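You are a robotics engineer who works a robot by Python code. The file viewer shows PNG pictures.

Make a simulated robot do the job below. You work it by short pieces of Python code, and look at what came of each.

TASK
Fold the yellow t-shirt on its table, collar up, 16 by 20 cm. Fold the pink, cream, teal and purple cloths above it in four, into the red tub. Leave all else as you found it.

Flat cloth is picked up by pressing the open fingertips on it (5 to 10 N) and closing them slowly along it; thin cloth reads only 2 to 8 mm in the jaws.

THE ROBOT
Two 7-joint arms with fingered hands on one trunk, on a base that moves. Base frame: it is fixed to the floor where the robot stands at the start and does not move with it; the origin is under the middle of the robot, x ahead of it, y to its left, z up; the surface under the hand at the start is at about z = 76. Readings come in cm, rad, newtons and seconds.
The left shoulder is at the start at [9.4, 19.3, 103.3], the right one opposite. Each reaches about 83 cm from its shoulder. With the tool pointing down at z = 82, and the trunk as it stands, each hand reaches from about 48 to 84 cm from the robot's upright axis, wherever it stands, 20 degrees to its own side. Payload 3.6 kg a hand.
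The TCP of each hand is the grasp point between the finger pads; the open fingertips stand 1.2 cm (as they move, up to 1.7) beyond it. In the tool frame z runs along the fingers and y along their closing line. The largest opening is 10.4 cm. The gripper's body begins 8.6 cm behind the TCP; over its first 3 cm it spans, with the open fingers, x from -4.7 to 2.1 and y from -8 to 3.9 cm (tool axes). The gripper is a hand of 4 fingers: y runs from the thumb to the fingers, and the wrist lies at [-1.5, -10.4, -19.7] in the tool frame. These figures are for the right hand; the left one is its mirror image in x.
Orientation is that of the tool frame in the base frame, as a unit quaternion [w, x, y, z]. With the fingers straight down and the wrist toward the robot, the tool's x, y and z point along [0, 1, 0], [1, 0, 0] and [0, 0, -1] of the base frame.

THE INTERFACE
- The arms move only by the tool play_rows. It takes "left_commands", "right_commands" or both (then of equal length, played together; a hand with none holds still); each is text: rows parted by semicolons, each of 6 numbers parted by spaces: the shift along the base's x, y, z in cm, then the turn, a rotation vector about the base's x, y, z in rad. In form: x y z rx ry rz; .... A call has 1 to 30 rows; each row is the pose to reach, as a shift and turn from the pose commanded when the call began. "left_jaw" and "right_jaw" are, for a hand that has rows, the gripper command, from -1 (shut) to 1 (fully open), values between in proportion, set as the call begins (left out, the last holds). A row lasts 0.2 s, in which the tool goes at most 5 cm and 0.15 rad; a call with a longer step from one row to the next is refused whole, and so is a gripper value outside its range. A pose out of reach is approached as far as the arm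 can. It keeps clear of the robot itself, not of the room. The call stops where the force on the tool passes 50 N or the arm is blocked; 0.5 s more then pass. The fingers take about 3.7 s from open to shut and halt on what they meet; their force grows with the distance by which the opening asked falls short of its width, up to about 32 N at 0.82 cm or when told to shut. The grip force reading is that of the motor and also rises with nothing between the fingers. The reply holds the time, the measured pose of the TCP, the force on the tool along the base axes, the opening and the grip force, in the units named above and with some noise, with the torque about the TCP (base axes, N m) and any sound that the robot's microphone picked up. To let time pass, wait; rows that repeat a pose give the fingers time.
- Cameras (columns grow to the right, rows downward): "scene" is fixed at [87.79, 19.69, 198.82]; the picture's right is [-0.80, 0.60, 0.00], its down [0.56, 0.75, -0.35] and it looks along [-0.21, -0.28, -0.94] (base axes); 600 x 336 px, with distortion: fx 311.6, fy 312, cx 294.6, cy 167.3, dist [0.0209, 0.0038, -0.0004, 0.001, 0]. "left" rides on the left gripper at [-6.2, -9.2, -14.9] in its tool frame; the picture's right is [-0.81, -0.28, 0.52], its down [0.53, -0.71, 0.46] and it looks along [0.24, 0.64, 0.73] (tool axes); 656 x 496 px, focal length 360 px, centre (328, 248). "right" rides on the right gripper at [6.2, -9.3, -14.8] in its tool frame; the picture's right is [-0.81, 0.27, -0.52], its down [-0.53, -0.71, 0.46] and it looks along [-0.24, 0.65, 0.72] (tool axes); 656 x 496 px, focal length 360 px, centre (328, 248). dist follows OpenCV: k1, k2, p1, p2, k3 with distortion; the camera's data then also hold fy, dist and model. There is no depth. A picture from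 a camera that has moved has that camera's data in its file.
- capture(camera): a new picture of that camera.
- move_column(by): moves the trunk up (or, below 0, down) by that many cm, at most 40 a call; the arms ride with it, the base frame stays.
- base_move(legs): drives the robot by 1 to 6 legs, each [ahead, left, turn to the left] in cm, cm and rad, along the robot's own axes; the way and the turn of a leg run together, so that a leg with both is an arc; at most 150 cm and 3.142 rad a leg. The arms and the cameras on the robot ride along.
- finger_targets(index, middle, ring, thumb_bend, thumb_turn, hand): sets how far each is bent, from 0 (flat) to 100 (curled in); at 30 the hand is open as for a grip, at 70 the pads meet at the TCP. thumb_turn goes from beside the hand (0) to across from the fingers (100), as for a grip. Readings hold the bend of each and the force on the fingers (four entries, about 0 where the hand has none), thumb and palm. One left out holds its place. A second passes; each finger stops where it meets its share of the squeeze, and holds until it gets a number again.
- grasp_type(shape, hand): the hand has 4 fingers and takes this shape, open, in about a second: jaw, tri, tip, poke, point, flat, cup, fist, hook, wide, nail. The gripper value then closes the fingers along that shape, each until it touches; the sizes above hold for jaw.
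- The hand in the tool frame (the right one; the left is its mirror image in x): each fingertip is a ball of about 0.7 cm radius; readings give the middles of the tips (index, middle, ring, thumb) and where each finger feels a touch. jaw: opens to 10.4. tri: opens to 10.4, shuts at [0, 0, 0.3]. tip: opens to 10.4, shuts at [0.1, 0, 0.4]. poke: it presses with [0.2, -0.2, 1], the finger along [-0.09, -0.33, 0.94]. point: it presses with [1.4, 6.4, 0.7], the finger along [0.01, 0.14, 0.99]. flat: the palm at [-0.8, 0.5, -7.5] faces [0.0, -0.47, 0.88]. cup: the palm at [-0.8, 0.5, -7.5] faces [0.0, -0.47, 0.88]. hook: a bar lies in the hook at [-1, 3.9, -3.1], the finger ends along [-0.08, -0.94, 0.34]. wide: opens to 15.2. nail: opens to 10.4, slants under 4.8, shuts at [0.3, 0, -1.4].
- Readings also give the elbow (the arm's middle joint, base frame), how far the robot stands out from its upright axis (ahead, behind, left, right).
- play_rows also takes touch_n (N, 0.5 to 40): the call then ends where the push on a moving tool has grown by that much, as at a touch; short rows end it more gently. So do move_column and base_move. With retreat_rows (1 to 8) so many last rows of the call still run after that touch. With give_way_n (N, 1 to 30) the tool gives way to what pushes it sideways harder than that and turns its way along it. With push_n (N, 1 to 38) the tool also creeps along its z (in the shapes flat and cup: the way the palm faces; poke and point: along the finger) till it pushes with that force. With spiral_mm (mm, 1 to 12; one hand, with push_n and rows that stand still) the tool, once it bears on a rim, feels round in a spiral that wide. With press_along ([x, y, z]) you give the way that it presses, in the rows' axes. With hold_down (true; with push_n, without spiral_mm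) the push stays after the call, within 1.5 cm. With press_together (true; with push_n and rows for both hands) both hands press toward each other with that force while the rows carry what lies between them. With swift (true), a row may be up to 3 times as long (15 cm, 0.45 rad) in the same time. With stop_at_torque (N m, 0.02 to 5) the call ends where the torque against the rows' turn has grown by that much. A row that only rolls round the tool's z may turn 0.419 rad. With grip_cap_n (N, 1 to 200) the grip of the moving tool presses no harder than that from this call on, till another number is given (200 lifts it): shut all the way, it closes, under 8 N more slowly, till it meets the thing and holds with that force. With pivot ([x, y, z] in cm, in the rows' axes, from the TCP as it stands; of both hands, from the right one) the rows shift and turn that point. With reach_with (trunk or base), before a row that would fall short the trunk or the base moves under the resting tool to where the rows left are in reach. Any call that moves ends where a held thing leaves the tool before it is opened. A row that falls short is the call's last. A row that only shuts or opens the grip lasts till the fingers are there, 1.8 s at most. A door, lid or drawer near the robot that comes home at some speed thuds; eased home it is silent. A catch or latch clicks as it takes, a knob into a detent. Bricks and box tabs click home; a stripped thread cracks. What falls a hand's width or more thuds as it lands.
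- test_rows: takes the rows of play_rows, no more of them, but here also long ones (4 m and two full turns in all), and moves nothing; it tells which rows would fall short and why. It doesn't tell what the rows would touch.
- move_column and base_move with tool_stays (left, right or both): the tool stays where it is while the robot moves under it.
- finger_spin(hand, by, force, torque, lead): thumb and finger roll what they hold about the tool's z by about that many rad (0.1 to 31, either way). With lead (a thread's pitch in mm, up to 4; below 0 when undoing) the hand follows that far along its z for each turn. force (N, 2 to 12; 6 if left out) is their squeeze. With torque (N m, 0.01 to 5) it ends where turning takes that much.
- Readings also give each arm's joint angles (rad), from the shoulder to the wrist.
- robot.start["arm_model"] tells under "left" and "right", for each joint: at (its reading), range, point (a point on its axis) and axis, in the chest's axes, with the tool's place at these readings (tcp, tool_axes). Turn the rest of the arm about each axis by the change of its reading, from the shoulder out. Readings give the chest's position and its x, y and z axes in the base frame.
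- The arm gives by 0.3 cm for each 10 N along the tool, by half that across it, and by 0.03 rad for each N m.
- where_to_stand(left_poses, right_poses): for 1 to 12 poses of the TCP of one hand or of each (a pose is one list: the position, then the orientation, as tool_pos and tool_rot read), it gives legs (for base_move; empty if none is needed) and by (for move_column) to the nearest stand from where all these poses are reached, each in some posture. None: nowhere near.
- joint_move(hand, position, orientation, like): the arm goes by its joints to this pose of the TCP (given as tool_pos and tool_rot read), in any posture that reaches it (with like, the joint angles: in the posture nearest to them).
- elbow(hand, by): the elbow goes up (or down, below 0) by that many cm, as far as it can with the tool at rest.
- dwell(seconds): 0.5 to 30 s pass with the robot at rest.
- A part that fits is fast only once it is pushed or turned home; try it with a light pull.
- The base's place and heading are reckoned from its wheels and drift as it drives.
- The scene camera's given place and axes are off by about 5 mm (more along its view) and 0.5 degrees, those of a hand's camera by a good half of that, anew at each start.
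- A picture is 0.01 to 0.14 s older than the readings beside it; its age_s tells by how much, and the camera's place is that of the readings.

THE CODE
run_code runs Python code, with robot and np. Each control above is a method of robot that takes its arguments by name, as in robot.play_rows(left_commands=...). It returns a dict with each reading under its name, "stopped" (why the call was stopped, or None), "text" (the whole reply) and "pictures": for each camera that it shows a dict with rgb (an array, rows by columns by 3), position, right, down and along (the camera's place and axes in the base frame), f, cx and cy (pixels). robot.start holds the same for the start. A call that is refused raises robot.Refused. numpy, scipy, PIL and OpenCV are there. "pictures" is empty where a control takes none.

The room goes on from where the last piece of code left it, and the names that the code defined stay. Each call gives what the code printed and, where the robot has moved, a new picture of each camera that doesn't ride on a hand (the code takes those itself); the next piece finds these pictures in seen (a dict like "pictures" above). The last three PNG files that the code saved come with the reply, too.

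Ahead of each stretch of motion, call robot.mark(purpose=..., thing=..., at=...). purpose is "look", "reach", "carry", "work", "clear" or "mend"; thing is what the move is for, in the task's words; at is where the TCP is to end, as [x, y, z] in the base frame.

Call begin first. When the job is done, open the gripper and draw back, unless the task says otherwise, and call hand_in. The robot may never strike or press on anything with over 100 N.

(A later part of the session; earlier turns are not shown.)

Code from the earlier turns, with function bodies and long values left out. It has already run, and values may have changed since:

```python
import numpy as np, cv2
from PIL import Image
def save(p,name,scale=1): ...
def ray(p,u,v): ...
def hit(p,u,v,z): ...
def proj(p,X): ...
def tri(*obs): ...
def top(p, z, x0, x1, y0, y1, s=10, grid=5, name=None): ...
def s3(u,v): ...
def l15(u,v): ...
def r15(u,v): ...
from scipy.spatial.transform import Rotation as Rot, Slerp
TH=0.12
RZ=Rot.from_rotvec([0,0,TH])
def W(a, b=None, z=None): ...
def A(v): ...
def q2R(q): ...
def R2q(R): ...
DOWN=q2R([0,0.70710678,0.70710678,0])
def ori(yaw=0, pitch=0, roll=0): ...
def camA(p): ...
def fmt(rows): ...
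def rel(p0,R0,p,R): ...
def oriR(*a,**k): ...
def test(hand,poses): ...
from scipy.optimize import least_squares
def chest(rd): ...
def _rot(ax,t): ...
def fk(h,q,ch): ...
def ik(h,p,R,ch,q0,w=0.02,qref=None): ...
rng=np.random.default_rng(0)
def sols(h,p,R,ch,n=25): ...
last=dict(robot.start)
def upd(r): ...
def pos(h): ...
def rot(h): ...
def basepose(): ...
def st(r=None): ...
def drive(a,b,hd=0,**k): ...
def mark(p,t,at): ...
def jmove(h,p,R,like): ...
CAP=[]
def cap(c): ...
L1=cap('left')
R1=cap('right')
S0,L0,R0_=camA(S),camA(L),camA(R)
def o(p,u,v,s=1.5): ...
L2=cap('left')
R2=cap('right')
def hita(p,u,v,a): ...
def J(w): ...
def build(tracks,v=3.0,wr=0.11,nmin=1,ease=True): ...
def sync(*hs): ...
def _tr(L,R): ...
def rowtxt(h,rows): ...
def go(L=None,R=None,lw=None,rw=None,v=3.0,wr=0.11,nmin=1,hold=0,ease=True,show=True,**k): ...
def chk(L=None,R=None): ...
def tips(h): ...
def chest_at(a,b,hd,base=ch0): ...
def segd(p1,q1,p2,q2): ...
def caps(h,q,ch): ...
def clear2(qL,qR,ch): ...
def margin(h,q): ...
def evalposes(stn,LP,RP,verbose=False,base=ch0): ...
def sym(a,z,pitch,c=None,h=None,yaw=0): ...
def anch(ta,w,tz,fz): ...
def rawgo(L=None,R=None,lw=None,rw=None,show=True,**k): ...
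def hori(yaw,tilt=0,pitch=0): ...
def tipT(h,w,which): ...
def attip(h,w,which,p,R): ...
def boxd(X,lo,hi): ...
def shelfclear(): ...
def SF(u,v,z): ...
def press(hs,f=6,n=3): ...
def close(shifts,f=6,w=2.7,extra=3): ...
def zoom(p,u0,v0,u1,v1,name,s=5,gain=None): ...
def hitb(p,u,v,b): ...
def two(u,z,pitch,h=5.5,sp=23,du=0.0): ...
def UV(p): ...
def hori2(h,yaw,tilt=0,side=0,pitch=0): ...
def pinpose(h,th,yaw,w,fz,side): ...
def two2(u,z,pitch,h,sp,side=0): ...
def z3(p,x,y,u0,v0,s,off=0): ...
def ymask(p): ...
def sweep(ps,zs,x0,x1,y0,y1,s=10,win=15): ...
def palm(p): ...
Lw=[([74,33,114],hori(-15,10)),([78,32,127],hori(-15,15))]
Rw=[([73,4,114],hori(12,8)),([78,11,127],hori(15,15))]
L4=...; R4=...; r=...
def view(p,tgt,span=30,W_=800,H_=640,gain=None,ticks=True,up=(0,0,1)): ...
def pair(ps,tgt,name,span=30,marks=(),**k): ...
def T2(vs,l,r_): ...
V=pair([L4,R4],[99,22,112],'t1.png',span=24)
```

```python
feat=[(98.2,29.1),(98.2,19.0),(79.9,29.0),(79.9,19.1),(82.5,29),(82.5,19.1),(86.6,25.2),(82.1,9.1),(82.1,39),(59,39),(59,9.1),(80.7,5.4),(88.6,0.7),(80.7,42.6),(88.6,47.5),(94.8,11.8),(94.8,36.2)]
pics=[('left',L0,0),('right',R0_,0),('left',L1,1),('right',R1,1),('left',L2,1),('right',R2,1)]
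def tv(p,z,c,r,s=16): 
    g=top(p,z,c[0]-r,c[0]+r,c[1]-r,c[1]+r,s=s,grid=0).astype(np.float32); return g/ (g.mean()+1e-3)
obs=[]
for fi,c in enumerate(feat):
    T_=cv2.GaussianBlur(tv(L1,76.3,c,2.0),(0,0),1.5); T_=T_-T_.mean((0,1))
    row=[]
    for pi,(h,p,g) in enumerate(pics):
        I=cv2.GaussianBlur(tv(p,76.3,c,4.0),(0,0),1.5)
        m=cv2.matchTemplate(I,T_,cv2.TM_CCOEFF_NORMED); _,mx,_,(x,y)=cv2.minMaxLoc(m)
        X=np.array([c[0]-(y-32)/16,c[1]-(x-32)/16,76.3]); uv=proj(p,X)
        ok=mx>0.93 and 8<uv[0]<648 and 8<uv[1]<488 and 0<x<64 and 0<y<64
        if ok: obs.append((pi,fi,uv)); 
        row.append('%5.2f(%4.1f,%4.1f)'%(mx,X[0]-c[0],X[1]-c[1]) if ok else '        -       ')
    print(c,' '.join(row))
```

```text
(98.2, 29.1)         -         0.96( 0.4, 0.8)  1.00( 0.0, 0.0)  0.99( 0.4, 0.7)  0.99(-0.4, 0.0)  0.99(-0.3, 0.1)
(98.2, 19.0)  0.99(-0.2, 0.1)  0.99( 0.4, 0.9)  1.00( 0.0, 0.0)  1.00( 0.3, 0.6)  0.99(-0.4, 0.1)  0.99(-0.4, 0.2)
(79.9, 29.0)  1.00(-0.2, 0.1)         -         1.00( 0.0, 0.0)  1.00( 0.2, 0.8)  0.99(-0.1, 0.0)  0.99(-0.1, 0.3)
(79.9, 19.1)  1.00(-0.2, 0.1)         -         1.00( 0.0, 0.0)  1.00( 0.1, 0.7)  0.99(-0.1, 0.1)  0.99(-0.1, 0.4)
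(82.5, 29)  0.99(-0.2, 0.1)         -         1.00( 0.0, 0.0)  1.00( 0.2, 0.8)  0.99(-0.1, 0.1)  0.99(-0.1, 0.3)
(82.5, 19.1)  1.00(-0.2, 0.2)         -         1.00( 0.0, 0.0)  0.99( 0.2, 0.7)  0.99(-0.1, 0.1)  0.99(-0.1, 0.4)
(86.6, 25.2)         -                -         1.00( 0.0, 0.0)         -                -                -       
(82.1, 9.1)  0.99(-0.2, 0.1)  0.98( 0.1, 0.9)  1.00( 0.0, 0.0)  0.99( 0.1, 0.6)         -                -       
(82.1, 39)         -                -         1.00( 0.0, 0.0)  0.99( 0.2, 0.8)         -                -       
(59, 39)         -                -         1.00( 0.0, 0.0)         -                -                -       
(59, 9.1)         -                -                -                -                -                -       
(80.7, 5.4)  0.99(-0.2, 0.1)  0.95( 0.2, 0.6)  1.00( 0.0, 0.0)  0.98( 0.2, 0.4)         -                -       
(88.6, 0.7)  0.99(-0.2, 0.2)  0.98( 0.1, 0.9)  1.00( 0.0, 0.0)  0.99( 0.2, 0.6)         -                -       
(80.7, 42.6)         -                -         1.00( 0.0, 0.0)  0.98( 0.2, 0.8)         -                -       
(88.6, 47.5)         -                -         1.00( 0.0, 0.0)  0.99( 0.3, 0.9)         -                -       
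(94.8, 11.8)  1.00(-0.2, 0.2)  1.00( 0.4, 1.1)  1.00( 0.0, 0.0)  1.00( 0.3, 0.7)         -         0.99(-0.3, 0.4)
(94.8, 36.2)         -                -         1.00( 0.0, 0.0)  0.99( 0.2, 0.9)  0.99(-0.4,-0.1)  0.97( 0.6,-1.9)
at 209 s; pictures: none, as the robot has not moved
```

```python
obs=[o_ for o_ in obs if not(o_[0]==5 and o_[1]==16)]
# hem corners by hand
obs+= [(0,10,np.array(o(L0,710,490)[1:])),(2,10,np.array(o(L1,975,353)[1:])),(3,10,np.array(o(R1,231,494)[1:])),(5,10,np.array(o(R2,371,644)[1:])),(4,9,np.array(o(L2,616,638)[1:]))]
def corr(p,x):
    M=np.array([p['right'],p['down'],p['along']]).T; M2=M@Rot.from_rotvec(x[:3]).as_matrix()
    q=dict(p); q['right'],q['down'],q['along']=M2.T; q['position']=np.array(p['position'])+M@x[3:6]; return q
def res(x):
    cs={'left':x[:6],'right':x[6:12]}; od=x[12:15]; F=x[15:].reshape(-1,2); out=[]
    cams=[corr(p,cs[h]) for h,p,g in pics]
    for pi,fi,uv in obs:
        X=np.r_[F[fi],76.3]
        if pics[pi][2]==0: X=X+np.array([od[0]-od[2]*(X[1]-24),od[1]+od[2]*X[0],0])
        out+=list((proj(cams[pi],X)-uv)/0.6)
    for k in (0,6): out+=list(x[k:k+3]/0.005)+list(x[k+3:k+6]/0.25)
    out+=[od[0]/0.5,od[1]/0.5,od[2]/0.005]+list((F-np.array(feat)).ravel()/5)
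    return np.array(out)
x0=np.r_[np.zeros(15),np.array(feat).ravel()]
s_=least_squares(res,x0); x=s_.x
print('rms px',np.sqrt(np.mean(res(x0)[:2*len(obs)]**2))*0.6,np.sqrt(np.mean(res(x)[:2*len(obs)]**2))*0.6)
CC={'left':x[:6],'right':x[6:12]}; print({k:(np.degrees(v[:3]).round(2),v[3:].round(2)) for k,v in CC.items()},x[12:15].round(3))
def cap(c):
    p=camA(robot.capture(camera=c)['pictures'][c])
    if c in CC: p=corr(p,CC[c])
    CAP.append((c,last['t'],p)); return p
L4c,R4c=corr(L4,CC['left']),corr(R4,CC['right'])
def back(v,p,pc,u,w):
    o_,d=ray(v,u,w); uv=proj(p,o_+d*30); return (pc,uv[0],uv[1])
for n,l,r_ in [('near L corner',(443,513),(1091,493)),('near R corner',(445,480),(1102,470)),('L pleat',(384,368),(1104,345)),('R pleat out',(598,308),(1327,343)),('far L',(228,42),(1181,16)),('far R',(491,44),(1446,74)),('L roll end',(234,590),(868,507)),('R roll end',(653,457),(1312,520))]:
    print(n,*tri(back(V[0],L4,L4c,*l),back(V[1],R4,R4c,r_[0]-800,r_[1])))
print('tub corner',tri(o(L4c,547,508),o(R4c,168,263)))
```

```text
rms px 1.89531362616968 0.2771549253960121
{'left': (array([-0.01,  0.02,  0.06]), array([-0.23, -0.09, -0.25])), 'right': (array([-0.31,  0.23, -0.25]), array([ 0.28, -0.17, -0.25]))} [-0.129  0.455 -0.003]
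near L corner [ 90.9  22.6 112.3] [0.13, 0.13]
near R corner [ 91.4  22.5 112.8] [0.04, 0.04]
L pleat [ 94.9  23.4 114. ] [0.11, 0.11]
R pleat out [ 95.2  17.3 114.9] [0.14, 0.14]
far L [112.6  25.5 115.2] [0.11, 0.11]
far R [112.6  15.8 114.1] [0.09, 0.09]
L roll end [ 89.4  28.2 112. ] [0.03, 0.03]
R roll end [ 91.2  16.9 112.6] [0.06, 0.06]
tub corner (array([ 90.2,  33.8, 111.7]), [0.18, 0.18])
at 209 s; pictures: none, as the robot has not moved
```

```python
def fwd(h,dl,yaw=0,roll=0):
    # tool z points ahead, dl degrees under level; yaw about z (+ left); roll>0 = supination (0 palm down, 180 palm up)
    s=1 if h=='right' else -1
    return RZ*Rot.from_rotvec([0,0,np.radians(yaw)])*Rot.from_rotvec([0,-np.radians(90-dl),0])*DOWN*Rot.from_rotvec([0,0,np.radians(roll)*s])
for nm,pts_ in [('R top edge',[(1102,477),(1160,478),(1220,480),(1270,497),(1295,518)]),('bottom',[(1100,533),(1200,535),(1280,531)])]:
    print(nm,[hita(*back(V[1],R4,R4c,u-800,v),91.3).round(1) for u,v in pts_])
print(A(fwd('right',0,0,90).apply([0,-1,0])).round(2),'thumb side at mid roll')
RG=fwd('right',20,-8)
g=attip('right',3.5,'thumb',[92.8,20.1,112.5],RG); pre=attip('right',3.5,'thumb',[86,21,112.8],RG)
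seq=[([79,15,120],fwd('right',45,5)),pre,g,([90,18,117],fwd('right',20,-5,60)),([87,14,118],fwd('right',20,0,120)),([85,11,116],fwd('right',20,10,180))]
r=chk(R=seq)
ch=chest(last); q=np.array(last['right_joint angles'])
for p,R_ in seq:
    q,e1,e2=ik('right',W(p),R_,ch,q,w=0.01); print(np.round(p,1),q.round(2),round(e1,2),round(e2,2),A(fk('right',q,ch)[2][3]).round(0),A(fk('right',q,ch)[2][5]).round(0))
```

```text
R top edge [array([ 91.3,  22.4, 112.7]), array([ 91.3,  20.9, 113. ]), array([ 91.3,  19.3, 113.3]), array([ 91.3,  18. , 113. ]), array([ 91.3,  17.3, 112.4])]
bottom [array([ 91.3,  22.6, 110.6]), array([ 91.3,  19.8, 111.2]), array([ 91.3,  17.7, 111.8])]
[ 0.  1. -0.] thumb side at mid roll
every row is in reach
[ 79  15 120] [ 1.84  0.6  -0.99  2.26  0.29 -1.62  1.11] 0.0 0.0 [ 57. -14. 113.] [ 58.  12. 127.]
[ 86.6  20.9 115.3] [ 1.76  0.33 -1.41  1.86 -0.55 -1.58  1.42] 0.0 0.0 [ 59.  -6. 109.] [ 64.  23. 112.]
[ 93.4  20.  115. ] [ 1.79  0.3  -1.39  1.59 -0.54 -1.38  1.52] 0.0 0.0 [ 60.  -5. 110.] [ 71.  22. 112.]
[ 90  18 117] [ 1.66  0.02 -1.05  1.5  -0.63 -1.86  2.06] 0.0 0.0 [ 59.   4. 107.] [ 70.  28. 118.]
[ 87  14 118] [ 1.54 -0.33 -0.38  1.56 -0.8  -2.01  2.37] 0.0 0.0 [ 57.  13. 105.] [ 70.  24. 128.]
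[ 85  11 116] [ 1.42 -0.4   0.02  1.88 -0.38 -2.01  2.89] 0.78 0.22 [ 55.  14. 103.] [ 67.  11. 129.]
at 209 s; pictures: scene
```

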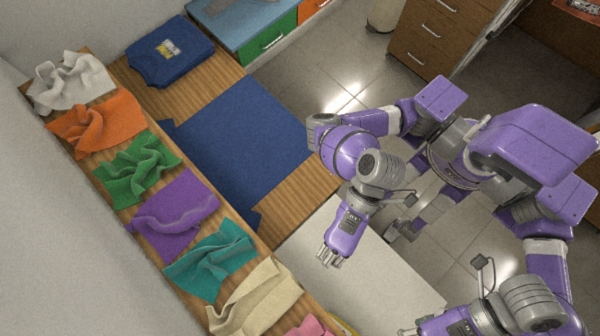

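```python
def chest_col(a,b,hd,col):
    # col: cm above the start height
    fw=np.interp(col,[0,15,28],[7.6,5.66,3.5]); z=np.interp(col,[0,15,28],[104.44,118.32,130.5]); bow=np.interp(col,[0,15,28],[0.632,0.483,0.35])
    Rz=Rot.from_rotvec([0,0,hd+TH]).as_matrix()
    return W(a,b,0)+Rz@np.array([fw,0,z]),Rz@Rot.from_rotvec([0,bow,0]).as_matrix()
def best(h,p,R_,ch,n=10):
    out=[]
    for i in range(n):
        q0=np.array([rng.uniform(0.5,2.4),rng.uniform(0,1.3),rng.uniform(-1.8,0),rng.uniform(1,2.2),rng.uniform(-2.5,2.5),rng.uniform(-1.8,-0.2),rng.uniform(-2.8,2.8)])
        q,e1,e2=ik(h,W(p),R_,ch,q0,w=0.003)
        if e1<0.2 and e2<0.02 and q[1]<2 and q[2]<0.6: out.append(q)
    out.sort(key=lambda q:-margin(h,q)[0]); return out
for stn,p,R_ in [((14,21,0,27),[85,11,116],fwd('right',20,10,180)),((14,21,0,15),[85,11,116],fwd('right',5,10,180)),((2,21,0,15),[50,11,104],fwd('right',40,10,180)),((2,21,0,15),[70,11,88],fwd('right',50,10,180)),((2,21,0,15),[52,11,79],fwd('right',20,10,180)),((2,21,0,15),[52,11,79],fwd('right',25,10,0)),((2,21,0,15),[50,11,104],fwd('right',60,10,0))]:
    ch=chest_col(*stn); print(stn,p)
    for q in best('right',p,R_,ch)[:4]: print('   ',q.round(2),A(fk('right',q,ch)[2][3]).round(0))
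```

```text
(14, 21, 0, 27) [85, 11, 116]
    [ 2.22  0.43 -1.94  1.3  -1.65  0.97  0.78] [ 48.  -9. 136.]
    [ 1.94  0.46 -1.47  1.3   1.19 -1.23 -2.43] [ 49. -10. 129.]
    [ 2.25  0.42 -2.    1.3  -1.61  0.93  0.78] [ 48.  -8. 137.]
    [ 1.92  0.46 -1.43  1.3   1.16 -1.25 -2.44] [ 49.  -9. 129.]
(14, 21, 0, 15) [85, 11, 116]
    [ 2.12  0.57 -1.32  1.56  1.01 -1.28 -2.3 ] [ 49. -13. 120.]
    [ 2.11  0.56 -1.31  1.56  1.   -1.28 -2.31] [ 49. -13. 120.]
    [ 2.29  0.58 -1.57  1.56  1.13 -1.14 -2.22] [ 48. -13. 124.]
    [ 2.06  0.55 -1.24  1.56  0.97 -1.32 -2.33] [ 49. -12. 119.]
(2, 21, 0, 15) [50, 11, 104]
    [ 2.12  0.72 -1.39  2.13  1.52 -1.66 -1.91] [ 35. -17. 120.]
    [ 1.8   0.62 -1.02  2.13  1.37 -1.94 -1.95] [ 36. -14. 112.]
    [ 1.74  0.59 -0.95  2.13  1.33 -2.01 -1.96] [ 36. -14. 111.]
    [ 1.74  0.59 -0.95  2.13  1.33 -2.01 -1.96] [ 36. -14. 111.]
(2, 21, 0, 15) [70, 11, 88]
    [ 1.9   0.23 -1.53  0.85 -1.71  1.43  0.45] [ 40.  -3. 113.]
    [ 1.85  0.23 -1.39  0.85 -1.83  1.49  0.44] [ 40.  -2. 112.]
    [ 1.94  0.23 -1.62  0.85  1.51 -1.39 -2.69] [ 40.  -3. 114.]
    [ 1.92  0.23 -1.58  0.85  1.48 -1.41 -2.69] [ 40.  -3. 113.]
(2, 21, 0, 15) [52, 11, 79]
    [ 0.77  0.54 -0.82  2.05  0.19 -1.39 -2.37] [ 19. -12.  91.]
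    [ 0.9   0.63 -0.99  2.05  0.24 -1.35 -2.22] [ 22. -15.  94.]
    [ 1.1   0.71 -1.24  2.05  0.3  -1.3  -2.03] [ 25. -16.  97.]
    [ 1.17  0.72 -1.32  2.05  0.31 -1.29 -1.98] [ 26. -17.  98.]
(2, 21, 0, 15) [52, 11, 79]
    [ 0.59  0.62 -1.03  1.66  1.41  0.94 -0.91] [ 14. -14.  91.]
    [ 0.76  0.68 -1.28  1.66  1.55  1.1  -0.92] [ 17. -16.  93.]
    [ 0.8   0.69 -1.33  1.66 -1.56 -1.13  2.22] [ 18. -16.  93.]
    [ 0.57  0.61 -1.    1.66 -1.75 -0.92  2.24] [ 13. -14.  91.]
(2, 21, 0, 15) [50, 11, 104]
at 209 s; pictures: none, as the robot has not moved
```

```python
RG=fwd('right',55,0)
F0=np.array([94.2,21.3,112.5])
pre=attip('right',7.3,'mid',F0+[-0.3,0,4.2],RG); g=attip('right',7.3,'mid',F0,RG)
Lw=[([76,38,122],hori(-32,18))]
r=chk([Lw[0]]*2,[pre,g])
if 'every row' in r['text']:
    mark('reach','pink cloth',g[0])
    r=go(Lw,[pre],rw=7.3,v=2.2,wr=0.1); print(tips('right').round(1))
    L4=cap('left');R4=cap('right')
    V=pair([L4,R4],[92,22,112],'t1.png',span=22)
    save(L4,'left.png',1.5)
```

```text
every row is in reach
t 212.1 base [22.63 20.87  0.  ] trunk [-40.7, 12.9]
  left [ 76.03  37.98 122.1 ] F [-0.5 -0.4  0.2] w 3.17 g 0.0 ff [0.1, 0.0, 0.0, 0.0, 0.1, 0.0] q [ 1.87  0.87 -0.58  1.91  1.36 -1.52  0.33] el [ 52.  63. 116.]
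  right [ 90.18  22.39 114.62] F [ 0.3  0.7 -0.2] w 7.22 g 0.1 ff [0.0, 0.0, 0.1, 0.1, 0.1, 0.0] q [ 1.92  0.28 -1.16  1.64  0.27 -1.46  1.13] el [ 61.  -4. 114.]
[[ 94.   23.  116.8]
 [ 93.9  21.3 116.7]
 [ 93.8  19.7 117.2]
 [ 86.7  22.4 111.8]]
at 212 s; pictures: scene, t1.png, left.png
```

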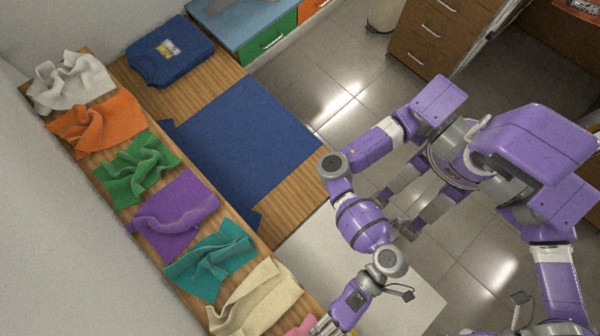

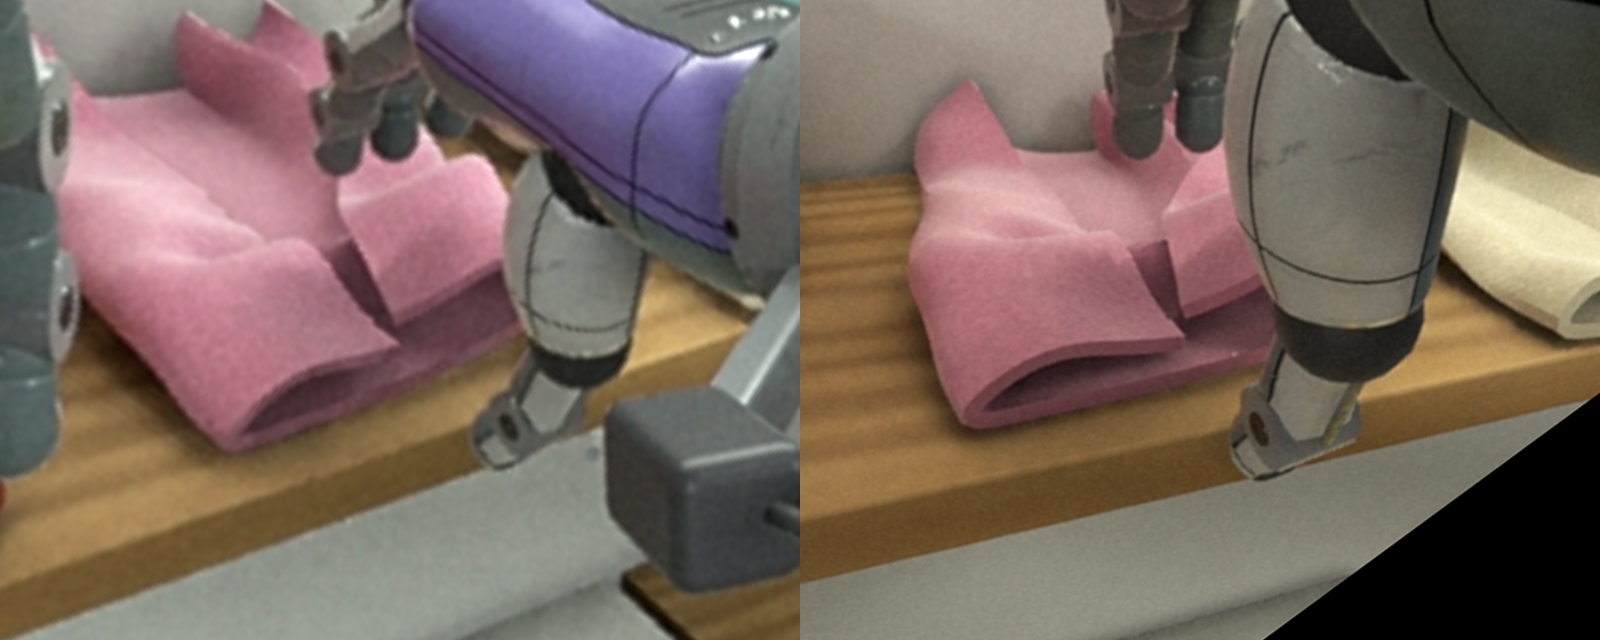

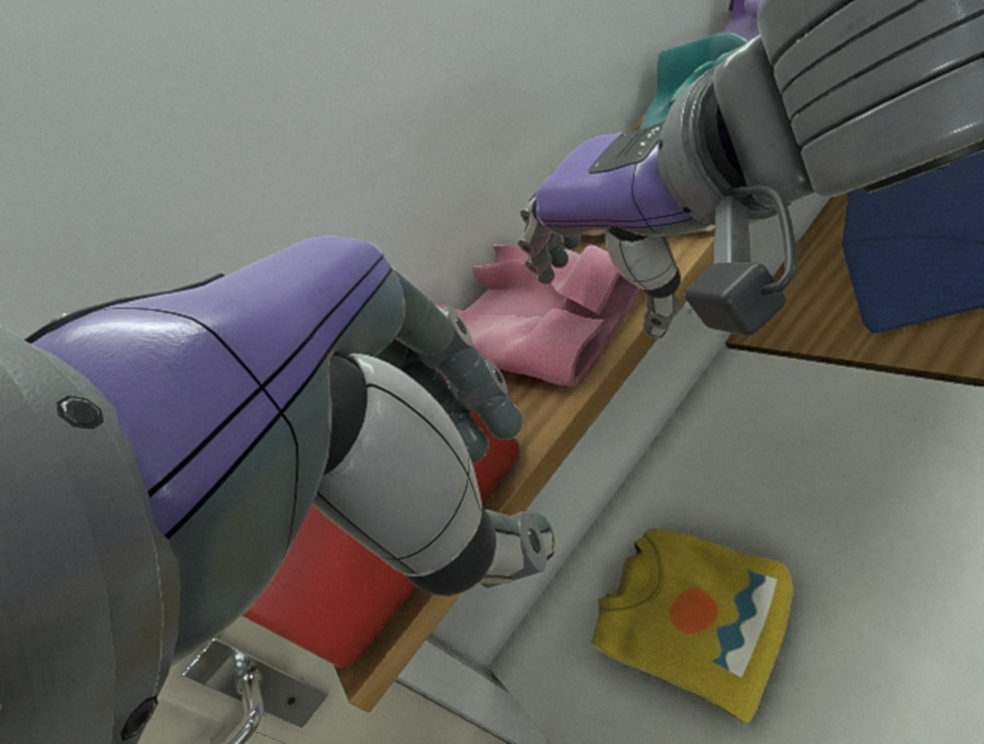

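```python
def line_ab(obs):
    # line parallel to b: least squares (a,z) from rays
    M=[];y=[]
    for p,u,v in obs:
        o_,d=ray(p,u,v); n=np.array([d[2],-d[0]]); n/=np.linalg.norm(n); M.append(n); y.append(n@o_[[0,2]])
    return np.linalg.lstsq(np.array(M),np.array(y),rcond=None)[0].round(2)
print('top front edge',line_ab([(V[0],0,597),(V[0],300,478),(V[1],0,517),(V[1],300,452),(V[1],790,357)]))
print('bottom front edge',line_ab([(V[0],50,622),(V[0],350,512),(V[1],0,582),(V[1],300,515),(V[1],790,402)]))
print('L corner',T2(V,(397,347),(1186,338)),'R corner',T2(V,(395,318),(1183,312)),'roll end',T2(V,(230,447),(968,420)))
print('index tip',T2(V,(338,152),(1138,132)),'thumb',T2(V,(497,440),(1257,445)))
```

```text
top front edge [ 84.78 113.65]
bottom front edge [ 87.19 110.26]
L corner (array([ 90.5,  22.9, 112.3]), [0.06, 0.06]) R corner (array([ 90.7,  22.9, 113. ]), [0.01, 0.01]) roll end (array([ 89.1,  28.5, 112. ]), [0.07, 0.07])
index tip (array([ 92.8,  23.4, 117.1]), [0.02, 0.02]) thumb (array([ 85.3,  23.2, 112.6]), [0.05, 0.05])
at 212 s; pictures: none, as the robot has not moved
```

```python
print('top front edge',line_ab([(V[0],0,597),(V[0],300,478),(V[1],0,517),(V[1],300,452),(V[1],790,357),o(L4c,366,699),o(L4c,700,412),o(R4c,200,340),o(R4c,400,528)]))
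V2=pair([L4c,R4c],[88,22,110],'t2.png',span=22,marks=[[88.3,b_,110.7] for b_ in range(12,34,2)]+[[88.3,b_,109.1] for b_ in range(12,34,2)],H_=400)
V=pair([L4,R4],[90,22,112],'t1.png',span=16,marks=[[88.3,b_,110.7] for b_ in range(12,34,2)]+[[88.3,b_,109.1] for b_ in range(12,34,2)]+list(tips('right')))
```

```text
top front edge [ 87.33 111.66]
at 212 s; pictures: t2.png, t1.png
```

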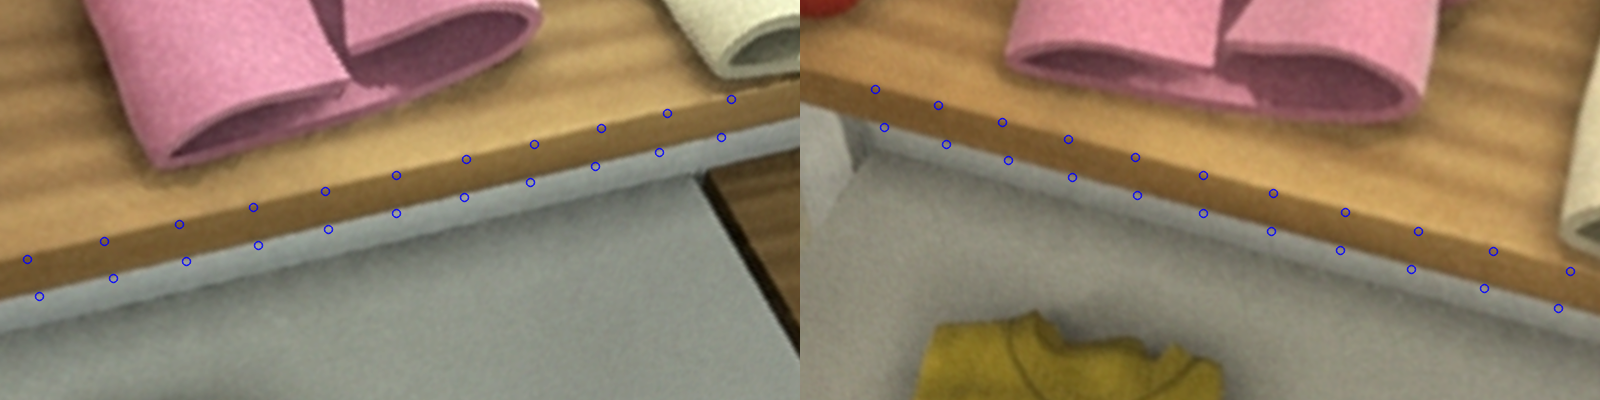

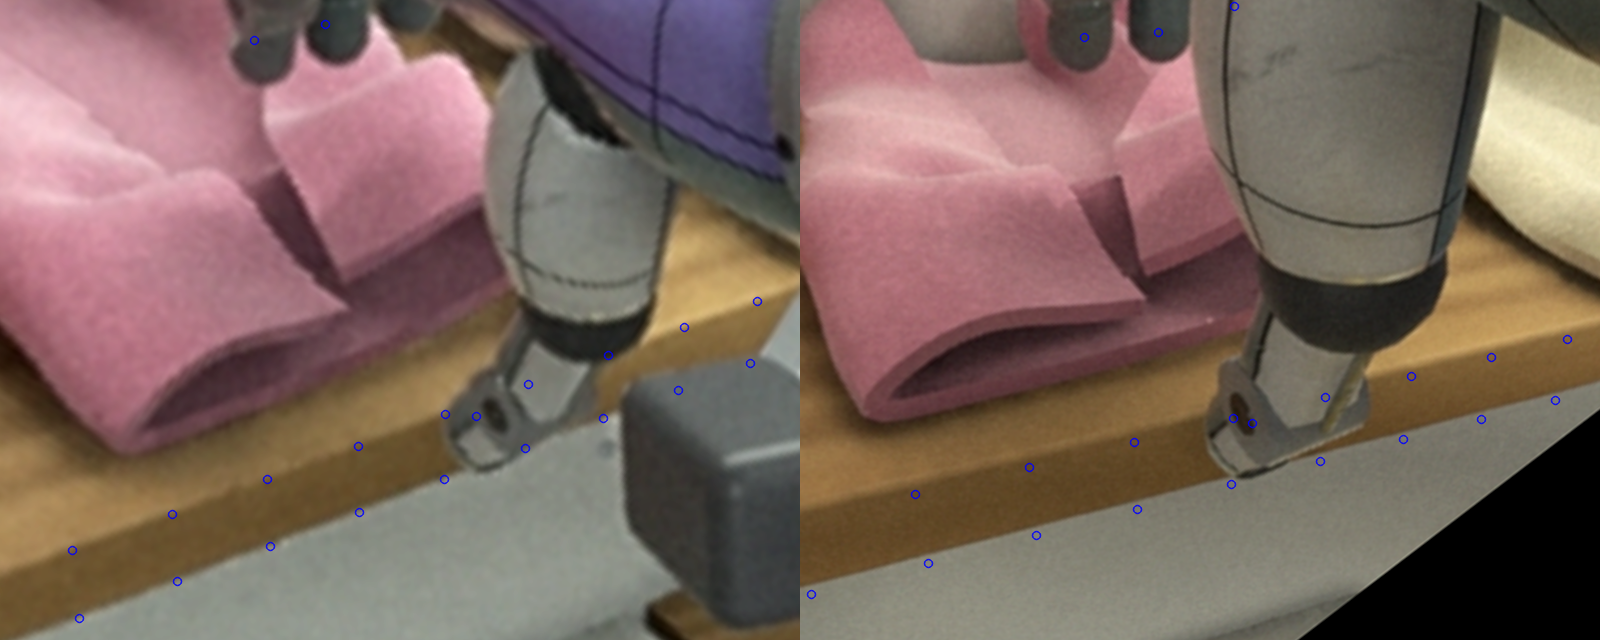

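```python
F0=np.array([94.1,21.4,112.6])
r=go(R=[attip('right',7.3,'mid',F0,RG)],v=1.0,touch_n=4); print(tips('right').round(1))
zf=tips('right')[1][2]
F1=np.array([88.7,21.4,zf])
r=go(R=[attip('right',4.5,'mid',F1,RG)],rw=4.5,v=0.9); print(tips('right').round(1))
L4=cap('left');R4=cap('right')
V=pair([L4,R4],[88,22,111],'t1.png',span=22)
```

```text
t 214.3 base [22.63 20.87  0.  ] trunk [-40.7, 12.9]
  left [ 76.01  37.98 122.11] F [ 0.1 -0.2  0.4] w 3.17 g 0.0 ff [0.0, 0.1, 0.0, 0.0, 0.0, 0.0] q [ 1.87  0.87 -0.58  1.91  1.36 -1.52  0.33] el [ 52.  63. 116.]
  right [ 90.32  22.48 110.56] F [0.  0.2 0.5] w 7.24 g 0.0 ff [0.0, 0.1, 0.0, 0.1, 0.0, 0.1] q [ 1.85  0.29 -1.21  1.66  0.21 -1.42  1.18] el [ 60.  -5. 112.]
[[ 94.2  23.1 112.8]
 [ 94.1  21.3 112.7]
 [ 94.   19.8 113.1]
 [ 86.8  22.4 107.7]]
t 216.1 base [22.63 20.87  0.  ] trunk [-40.7, 12.9]
  left [ 76.02  37.98 122.11] F [-0.1 -0.4  0.4] w 3.17 g 0.0 ff [0.0, 0.0, 0.1, 0.1, 0.0, 0.1] q [ 1.87  0.87 -0.58  1.91  1.36 -1.52  0.33] el [ 52.  63. 116.]
  right [ 86.1   22.5  111.47] F [0.  0.2 0.1] w 4.49 g 0.1 ff [0.0, 0.0, 0.0, 0.1, 0.0, 0.1] q [ 1.86  0.32 -1.21  1.83  0.22 -1.57  1.22] el [ 60.  -6. 112.]
[[ 88.8  23.  112.8]
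 [ 88.7  21.4 112.8]
 [ 88.6  19.7 113.1]
 [ 83.7  22.5 109.4]]
at 217 s; pictures: scene, t1.png
```

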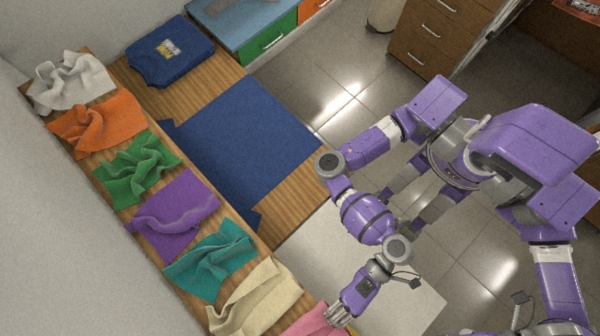

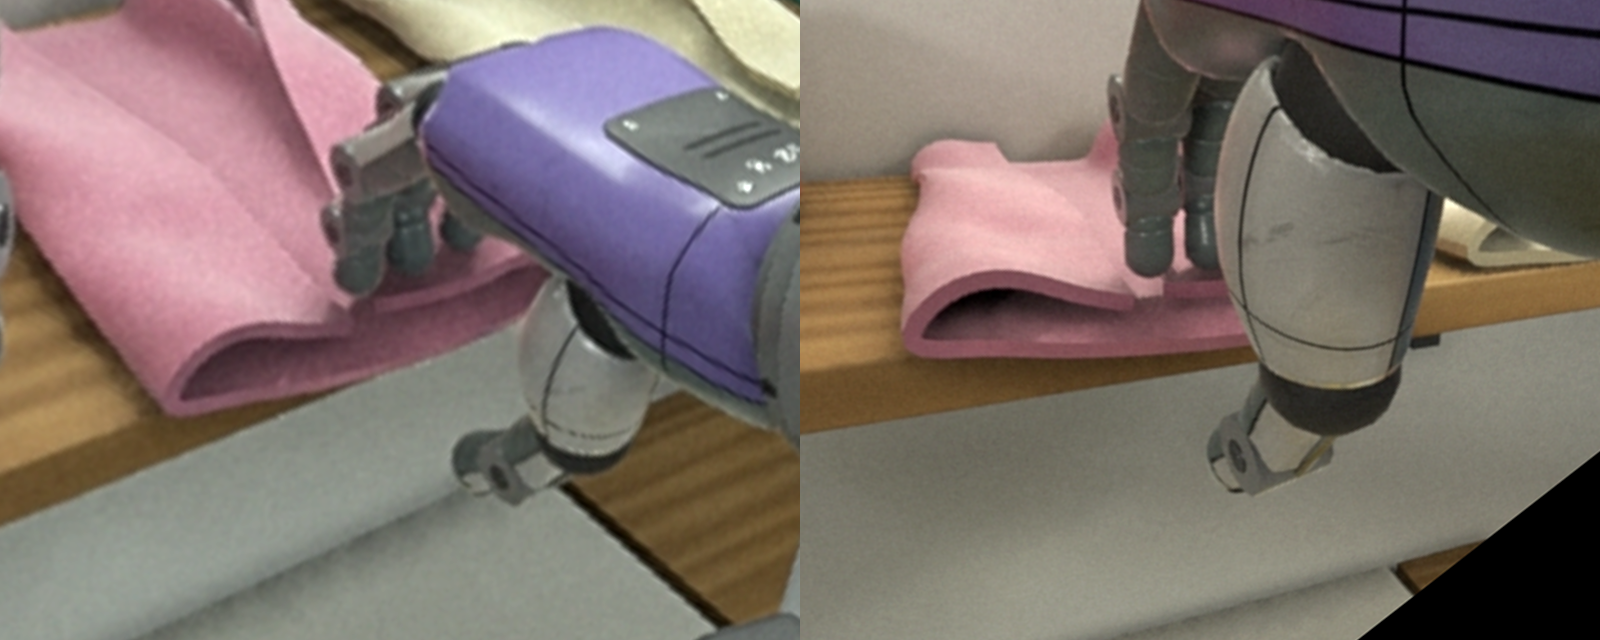

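```python
print('L corner',T2(V,(352,325),(1136,300)),'R corner',T2(V,(352,303),(1136,286)),'roll end',T2(V,(172,405),(908,345)))
for nm,pts_ in [('L flap underside',[(1130,308),(1080,302),(1030,290),(990,289),(950,300),(928,325)]),('base top',[(930,341),(1000,342),(1100,342),(1200,340)]),('base bottom',[(930,357),(1100,356),(1230,350)])]:
    print(nm,[hita(V[1],u-800,v,86.6).round(1) for u,v in pts_])
S4=cap('scene'); top(S4,112,80,115,-5,40,s=20,name='t1.png')
for sp,dl in ((28,20),(35,20)):
    Lp=attip('left',3,'thumb',[88,24.9,112.2],fwd('left',dl,-sp)); Rp=attip('right',3,'thumb',[88.6,20.3,112.3],fwd('right',dl,sp))
    r=chk([([75,33,116],Lp[1]),Lp],[([82,18,116],Rp[1]),Rp])
```

```text
L corner (array([ 87.2,  24. , 112.1]), [0.01, 0.01]) R corner (array([ 87.7,  23.8, 112.4]), [0.08, 0.08]) roll end (array([ 87. ,  29.4, 111.9]), [0.09, 0.09])
L flap underside [array([ 86.6,  24.3, 112.2]), array([ 86.6,  25.5, 112.5]), array([ 86.6,  26.7, 112.9]), array([ 86.6,  27.6, 113. ]), array([ 86.6,  28.4, 112.9]), array([ 86.6,  29. , 112.4])]
base top [array([ 86.6,  29. , 112. ]), array([ 86.6,  27.5, 111.7]), array([ 86.6,  25.1, 111.4]), array([ 86.6,  22.5, 111. ])]
base bottom [array([ 86.6,  29. , 111.6]), array([ 86.6,  25.1, 111. ]), array([ 86.6,  21.7, 110.6])]
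every row is in reach
every row is in reach
at 217 s; pictures: scene, t1.png
```

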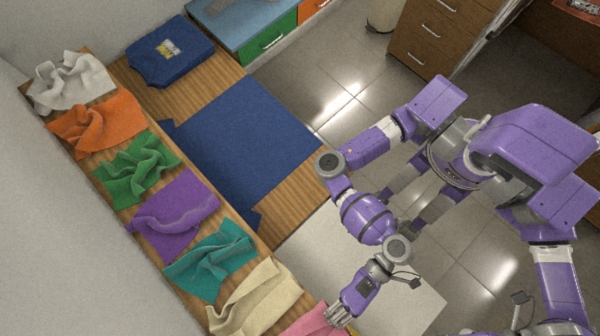

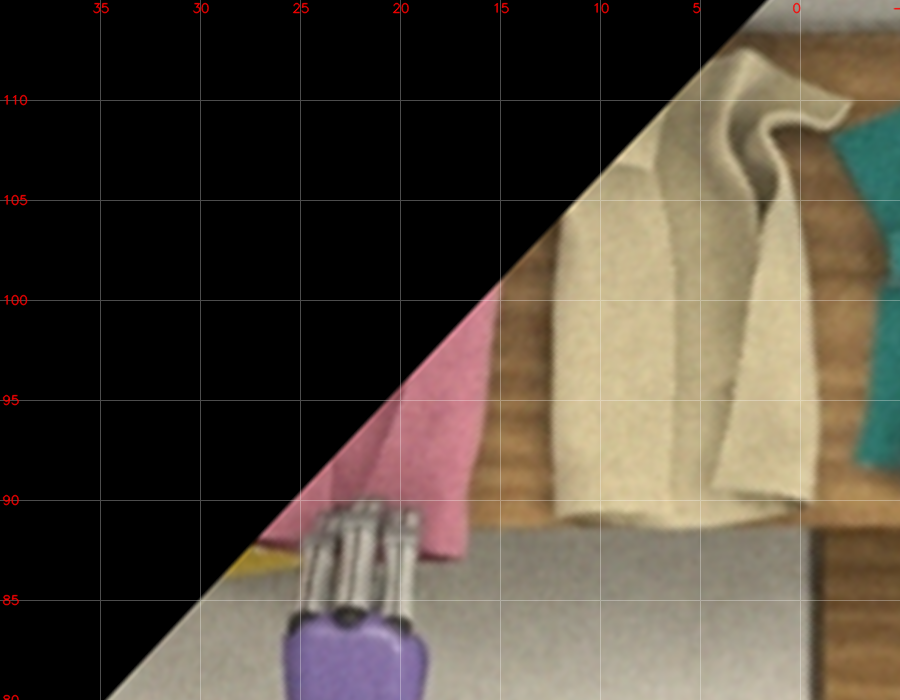

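```python
def fpose(h,w,F,R_): return attip(h,w,'mid',F,R_)
RG=fwd('right',50,0)
r=go(R=[fpose('right',4.5,[88.7,22.4,114.8],RG),fpose('right',4.5,[91.3,22.6,114.8],RG),fpose('right',4.5,[91.5,22.6,112.45],RG)],v=1.2,show=False)
print(last['right_wrist_force'],tips('right').round(1))
r=go(R=[fpose('right',4.5,[88.5,22.6,112.45],RG)],v=0.9,show=False)
L4=cap('left');R4=cap('right')
V=pair([L4,R4],[88,22,111],'t1.png',span=22)
```

```text
[0.1, 0.6, 0.0] [[ 91.6  24.2 112.6]
 [ 91.5  22.6 112.5]
 [ 91.4  20.9 112.8]
 [ 86.7  23.7 108.7]]
at 221 s; pictures: scene, t1.png
```

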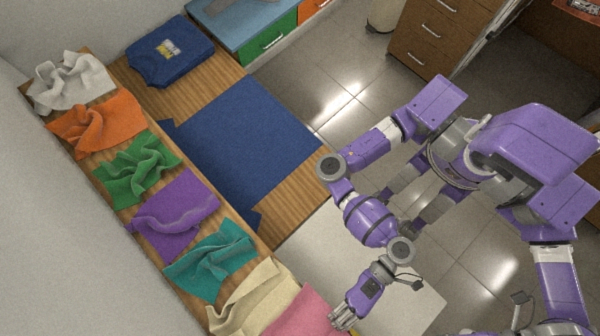

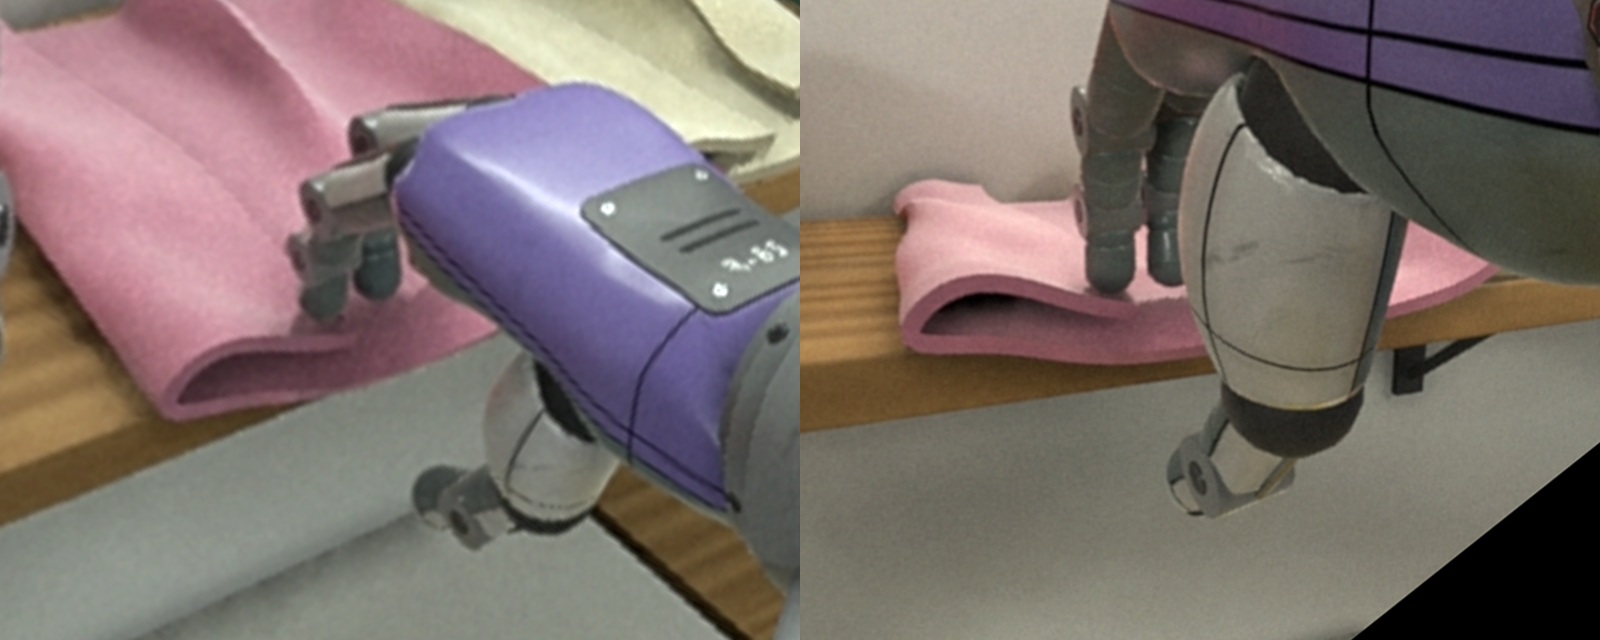

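```python
S4=cap('scene'); top(S4,111.6,80,115,-5,40,s=20,name='t1.png')
V=pair([L4,R4],[95,16,111],'t2.png',span=34)
```

```text
at 221 s; pictures: t1.png, t2.png
```

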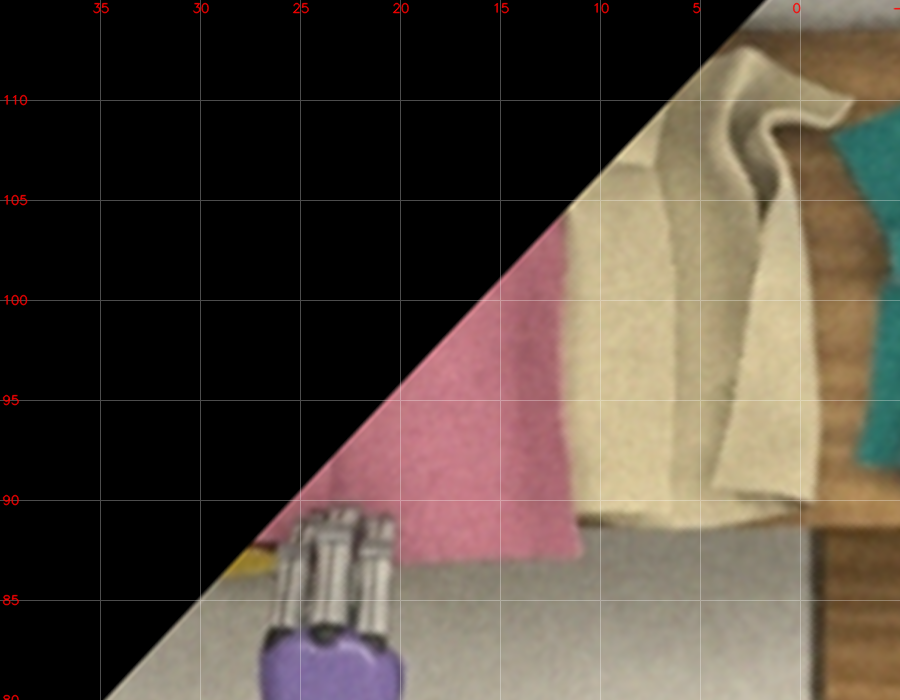

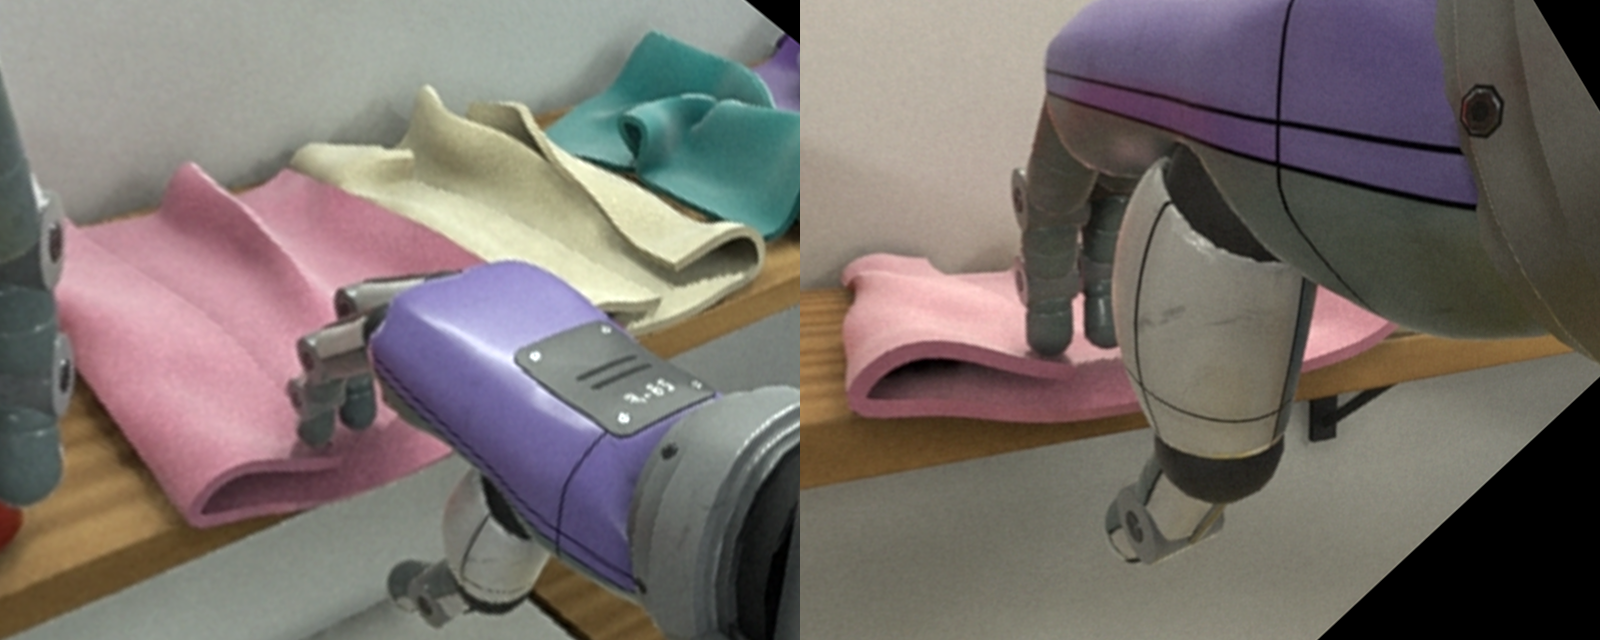

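```python
mark('reach','pink cloth: slide its corners over the shelf edge',[85,21,110])
r=go(R=[fpose('right',6,[88.8,21.5,114],RG),fpose('right',7,[92.4,20.3,113.8],RG)],rw=7,v=1.2,show=False)
r=go(R=[fpose('right',7,[92.7,20.2,111.6],RG)],v=0.5,touch_n=2.5); print(tips('right').round(2))
zf=tips('right')[1][2]; sync('right')
r=go(R=[pos('right')+[-3.8,0,-0.03]],v=0.8,show=False); print(last['right_wrist_force'],tips('right').round(2))
L4=cap('left');R4=cap('right')
V=pair([L4,R4],[88,21,111],'t1.png',span=30)
```

```text
t: 224.4
left_tool_pos: [70.91, 46.82, 122.11]
left_tool_rot: [0.131, 0.834, 0.53, 0.086]
left_wrist_force: [0.1, 0.0, 0.3]
left_torque: [0.03, 0.04, -0.01]
left_width: 3.17
left_grip_force: 0.1
left_shape: jaw
left_bend: [59.0, 59.0, 58.0, 57.0, 100.0]
left_finger forces: [0.0, 0.1, 0.0, 0.1, 0.0, 0.0]
left_fingertips: [[-0.58, 2.26, 0.44], [1.06, 2.15, 0.37], [2.73, 2.31, 0.0], [-0.1, -2.33, 0.29]]
left_joint angles: [1.868, 0.867, -0.581, 1.909, 1.356, -1.518, 0.332]
left_elbow: [43.7, 68.6, 115.9]
right_tool_pos: [85.98, 31.8, 109.61]
right_tool_rot: [0.226, 0.624, 0.704, 0.254]
right_wris
STOPPED: stopped in row 7 (right hand): the force on the tool changed by as much as was asked; the commanded pose now lies on the row's line, as far along as the tool got
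t 224.4 base [22.63 20.87  0.  ] trunk [-40.8, 12.9]
  left [ 76.    37.99 122.11] F [ 0.1 -0.   0.3] w 3.17 g 0.1 ff [0.0, 0.1, 0.0, 0.1, 0.0, 0.0] q [ 1.87  0.87 -0.58  1.91  1.36 -1.52  0.33] el [ 52.  63. 116.]
  right [ 89.17  21.28 109.61] F [0.2 0.3 1.8] w 7.11 g 0.1 ff [0.0, 0.1, 0.0, 0.1, 0.0, 0.0] q [ 1.81  0.36 -1.25  1.77  0.1  -1.42  1.25] el [ 60.  -7. 111.]
[[ 92.73  21.9  112.07]
 [ 92.75  20.12 112.09]
 [ 92.44  18.45 112.27]
 [ 86.06  21.3  106.62]]
[1.0, 0.7, 3.2] [[ 88.82  21.84 112.07]
 [ 88.87  20.21 112.09]
 [ 88.71  18.46 112.24]
 [ 82.35  21.32 106.59]]
at 227 s; pictures: scene, t1.png
```

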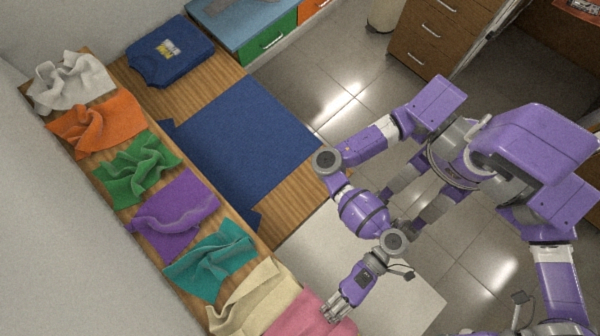

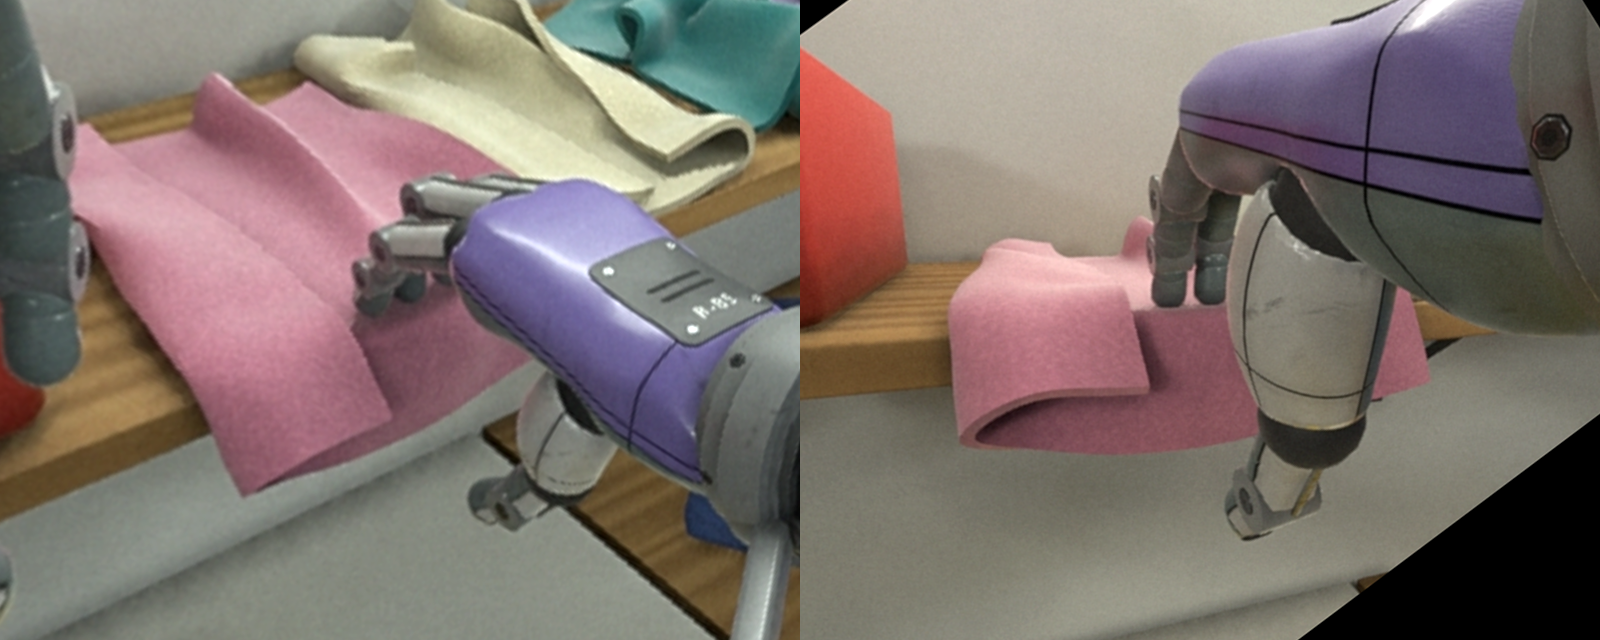

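```python
print('L corner',T2(V,(390,417),(1149,388)),'roll end',T2(V,(246,494),(965,440)),'flap kink',T2(V,(352,327),(1127,288)))
S4=cap('scene'); top(S4,109.5,78,100,0,36,s=25,name='t1.png')
print('R corner ray',[hita(V[1],1429-800,383,a_).round(1) for a_ in (83,84,85)])
print('flap underside',[hita(V[1],u-800,v,84.3).round(1) for u,v in [(1146,394),(1090,396),(1040,402),(1000,420)]])
print('base edge',[hita(V[1],u-800,v,84.3).round(1) for u,v in [(1000,445),(1080,452),(1150,453),(1250,438),(1390,398)]])
```

```text
L corner (array([ 84.8,  23.7, 109.7]), [0.05, 0.05]) roll end (array([ 85.5,  29.2, 108.5]), [0.07, 0.07]) flap kink (array([ 86.7,  23.9, 112.6]), [0.03, 0.03])
R corner ray [array([ 83. ,  14.6, 109.4]), array([ 84. ,  13.7, 109. ]), array([ 85. ,  12.8, 108.6])]
flap underside [array([ 84.3,  24. , 109.7]), array([ 84.3,  25.6, 109.8]), array([ 84.3,  27. , 109.8]), array([ 84.3,  28.1, 109.4])]
base edge [array([ 84.3,  28.2, 108.6]), array([ 84.3,  26. , 108.1]), array([ 84.3,  23.9, 107.7]), array([ 84.3,  20.5, 107.8]), array([ 84.3,  15.1, 108.5])]
at 227 s; pictures: t1.png
```

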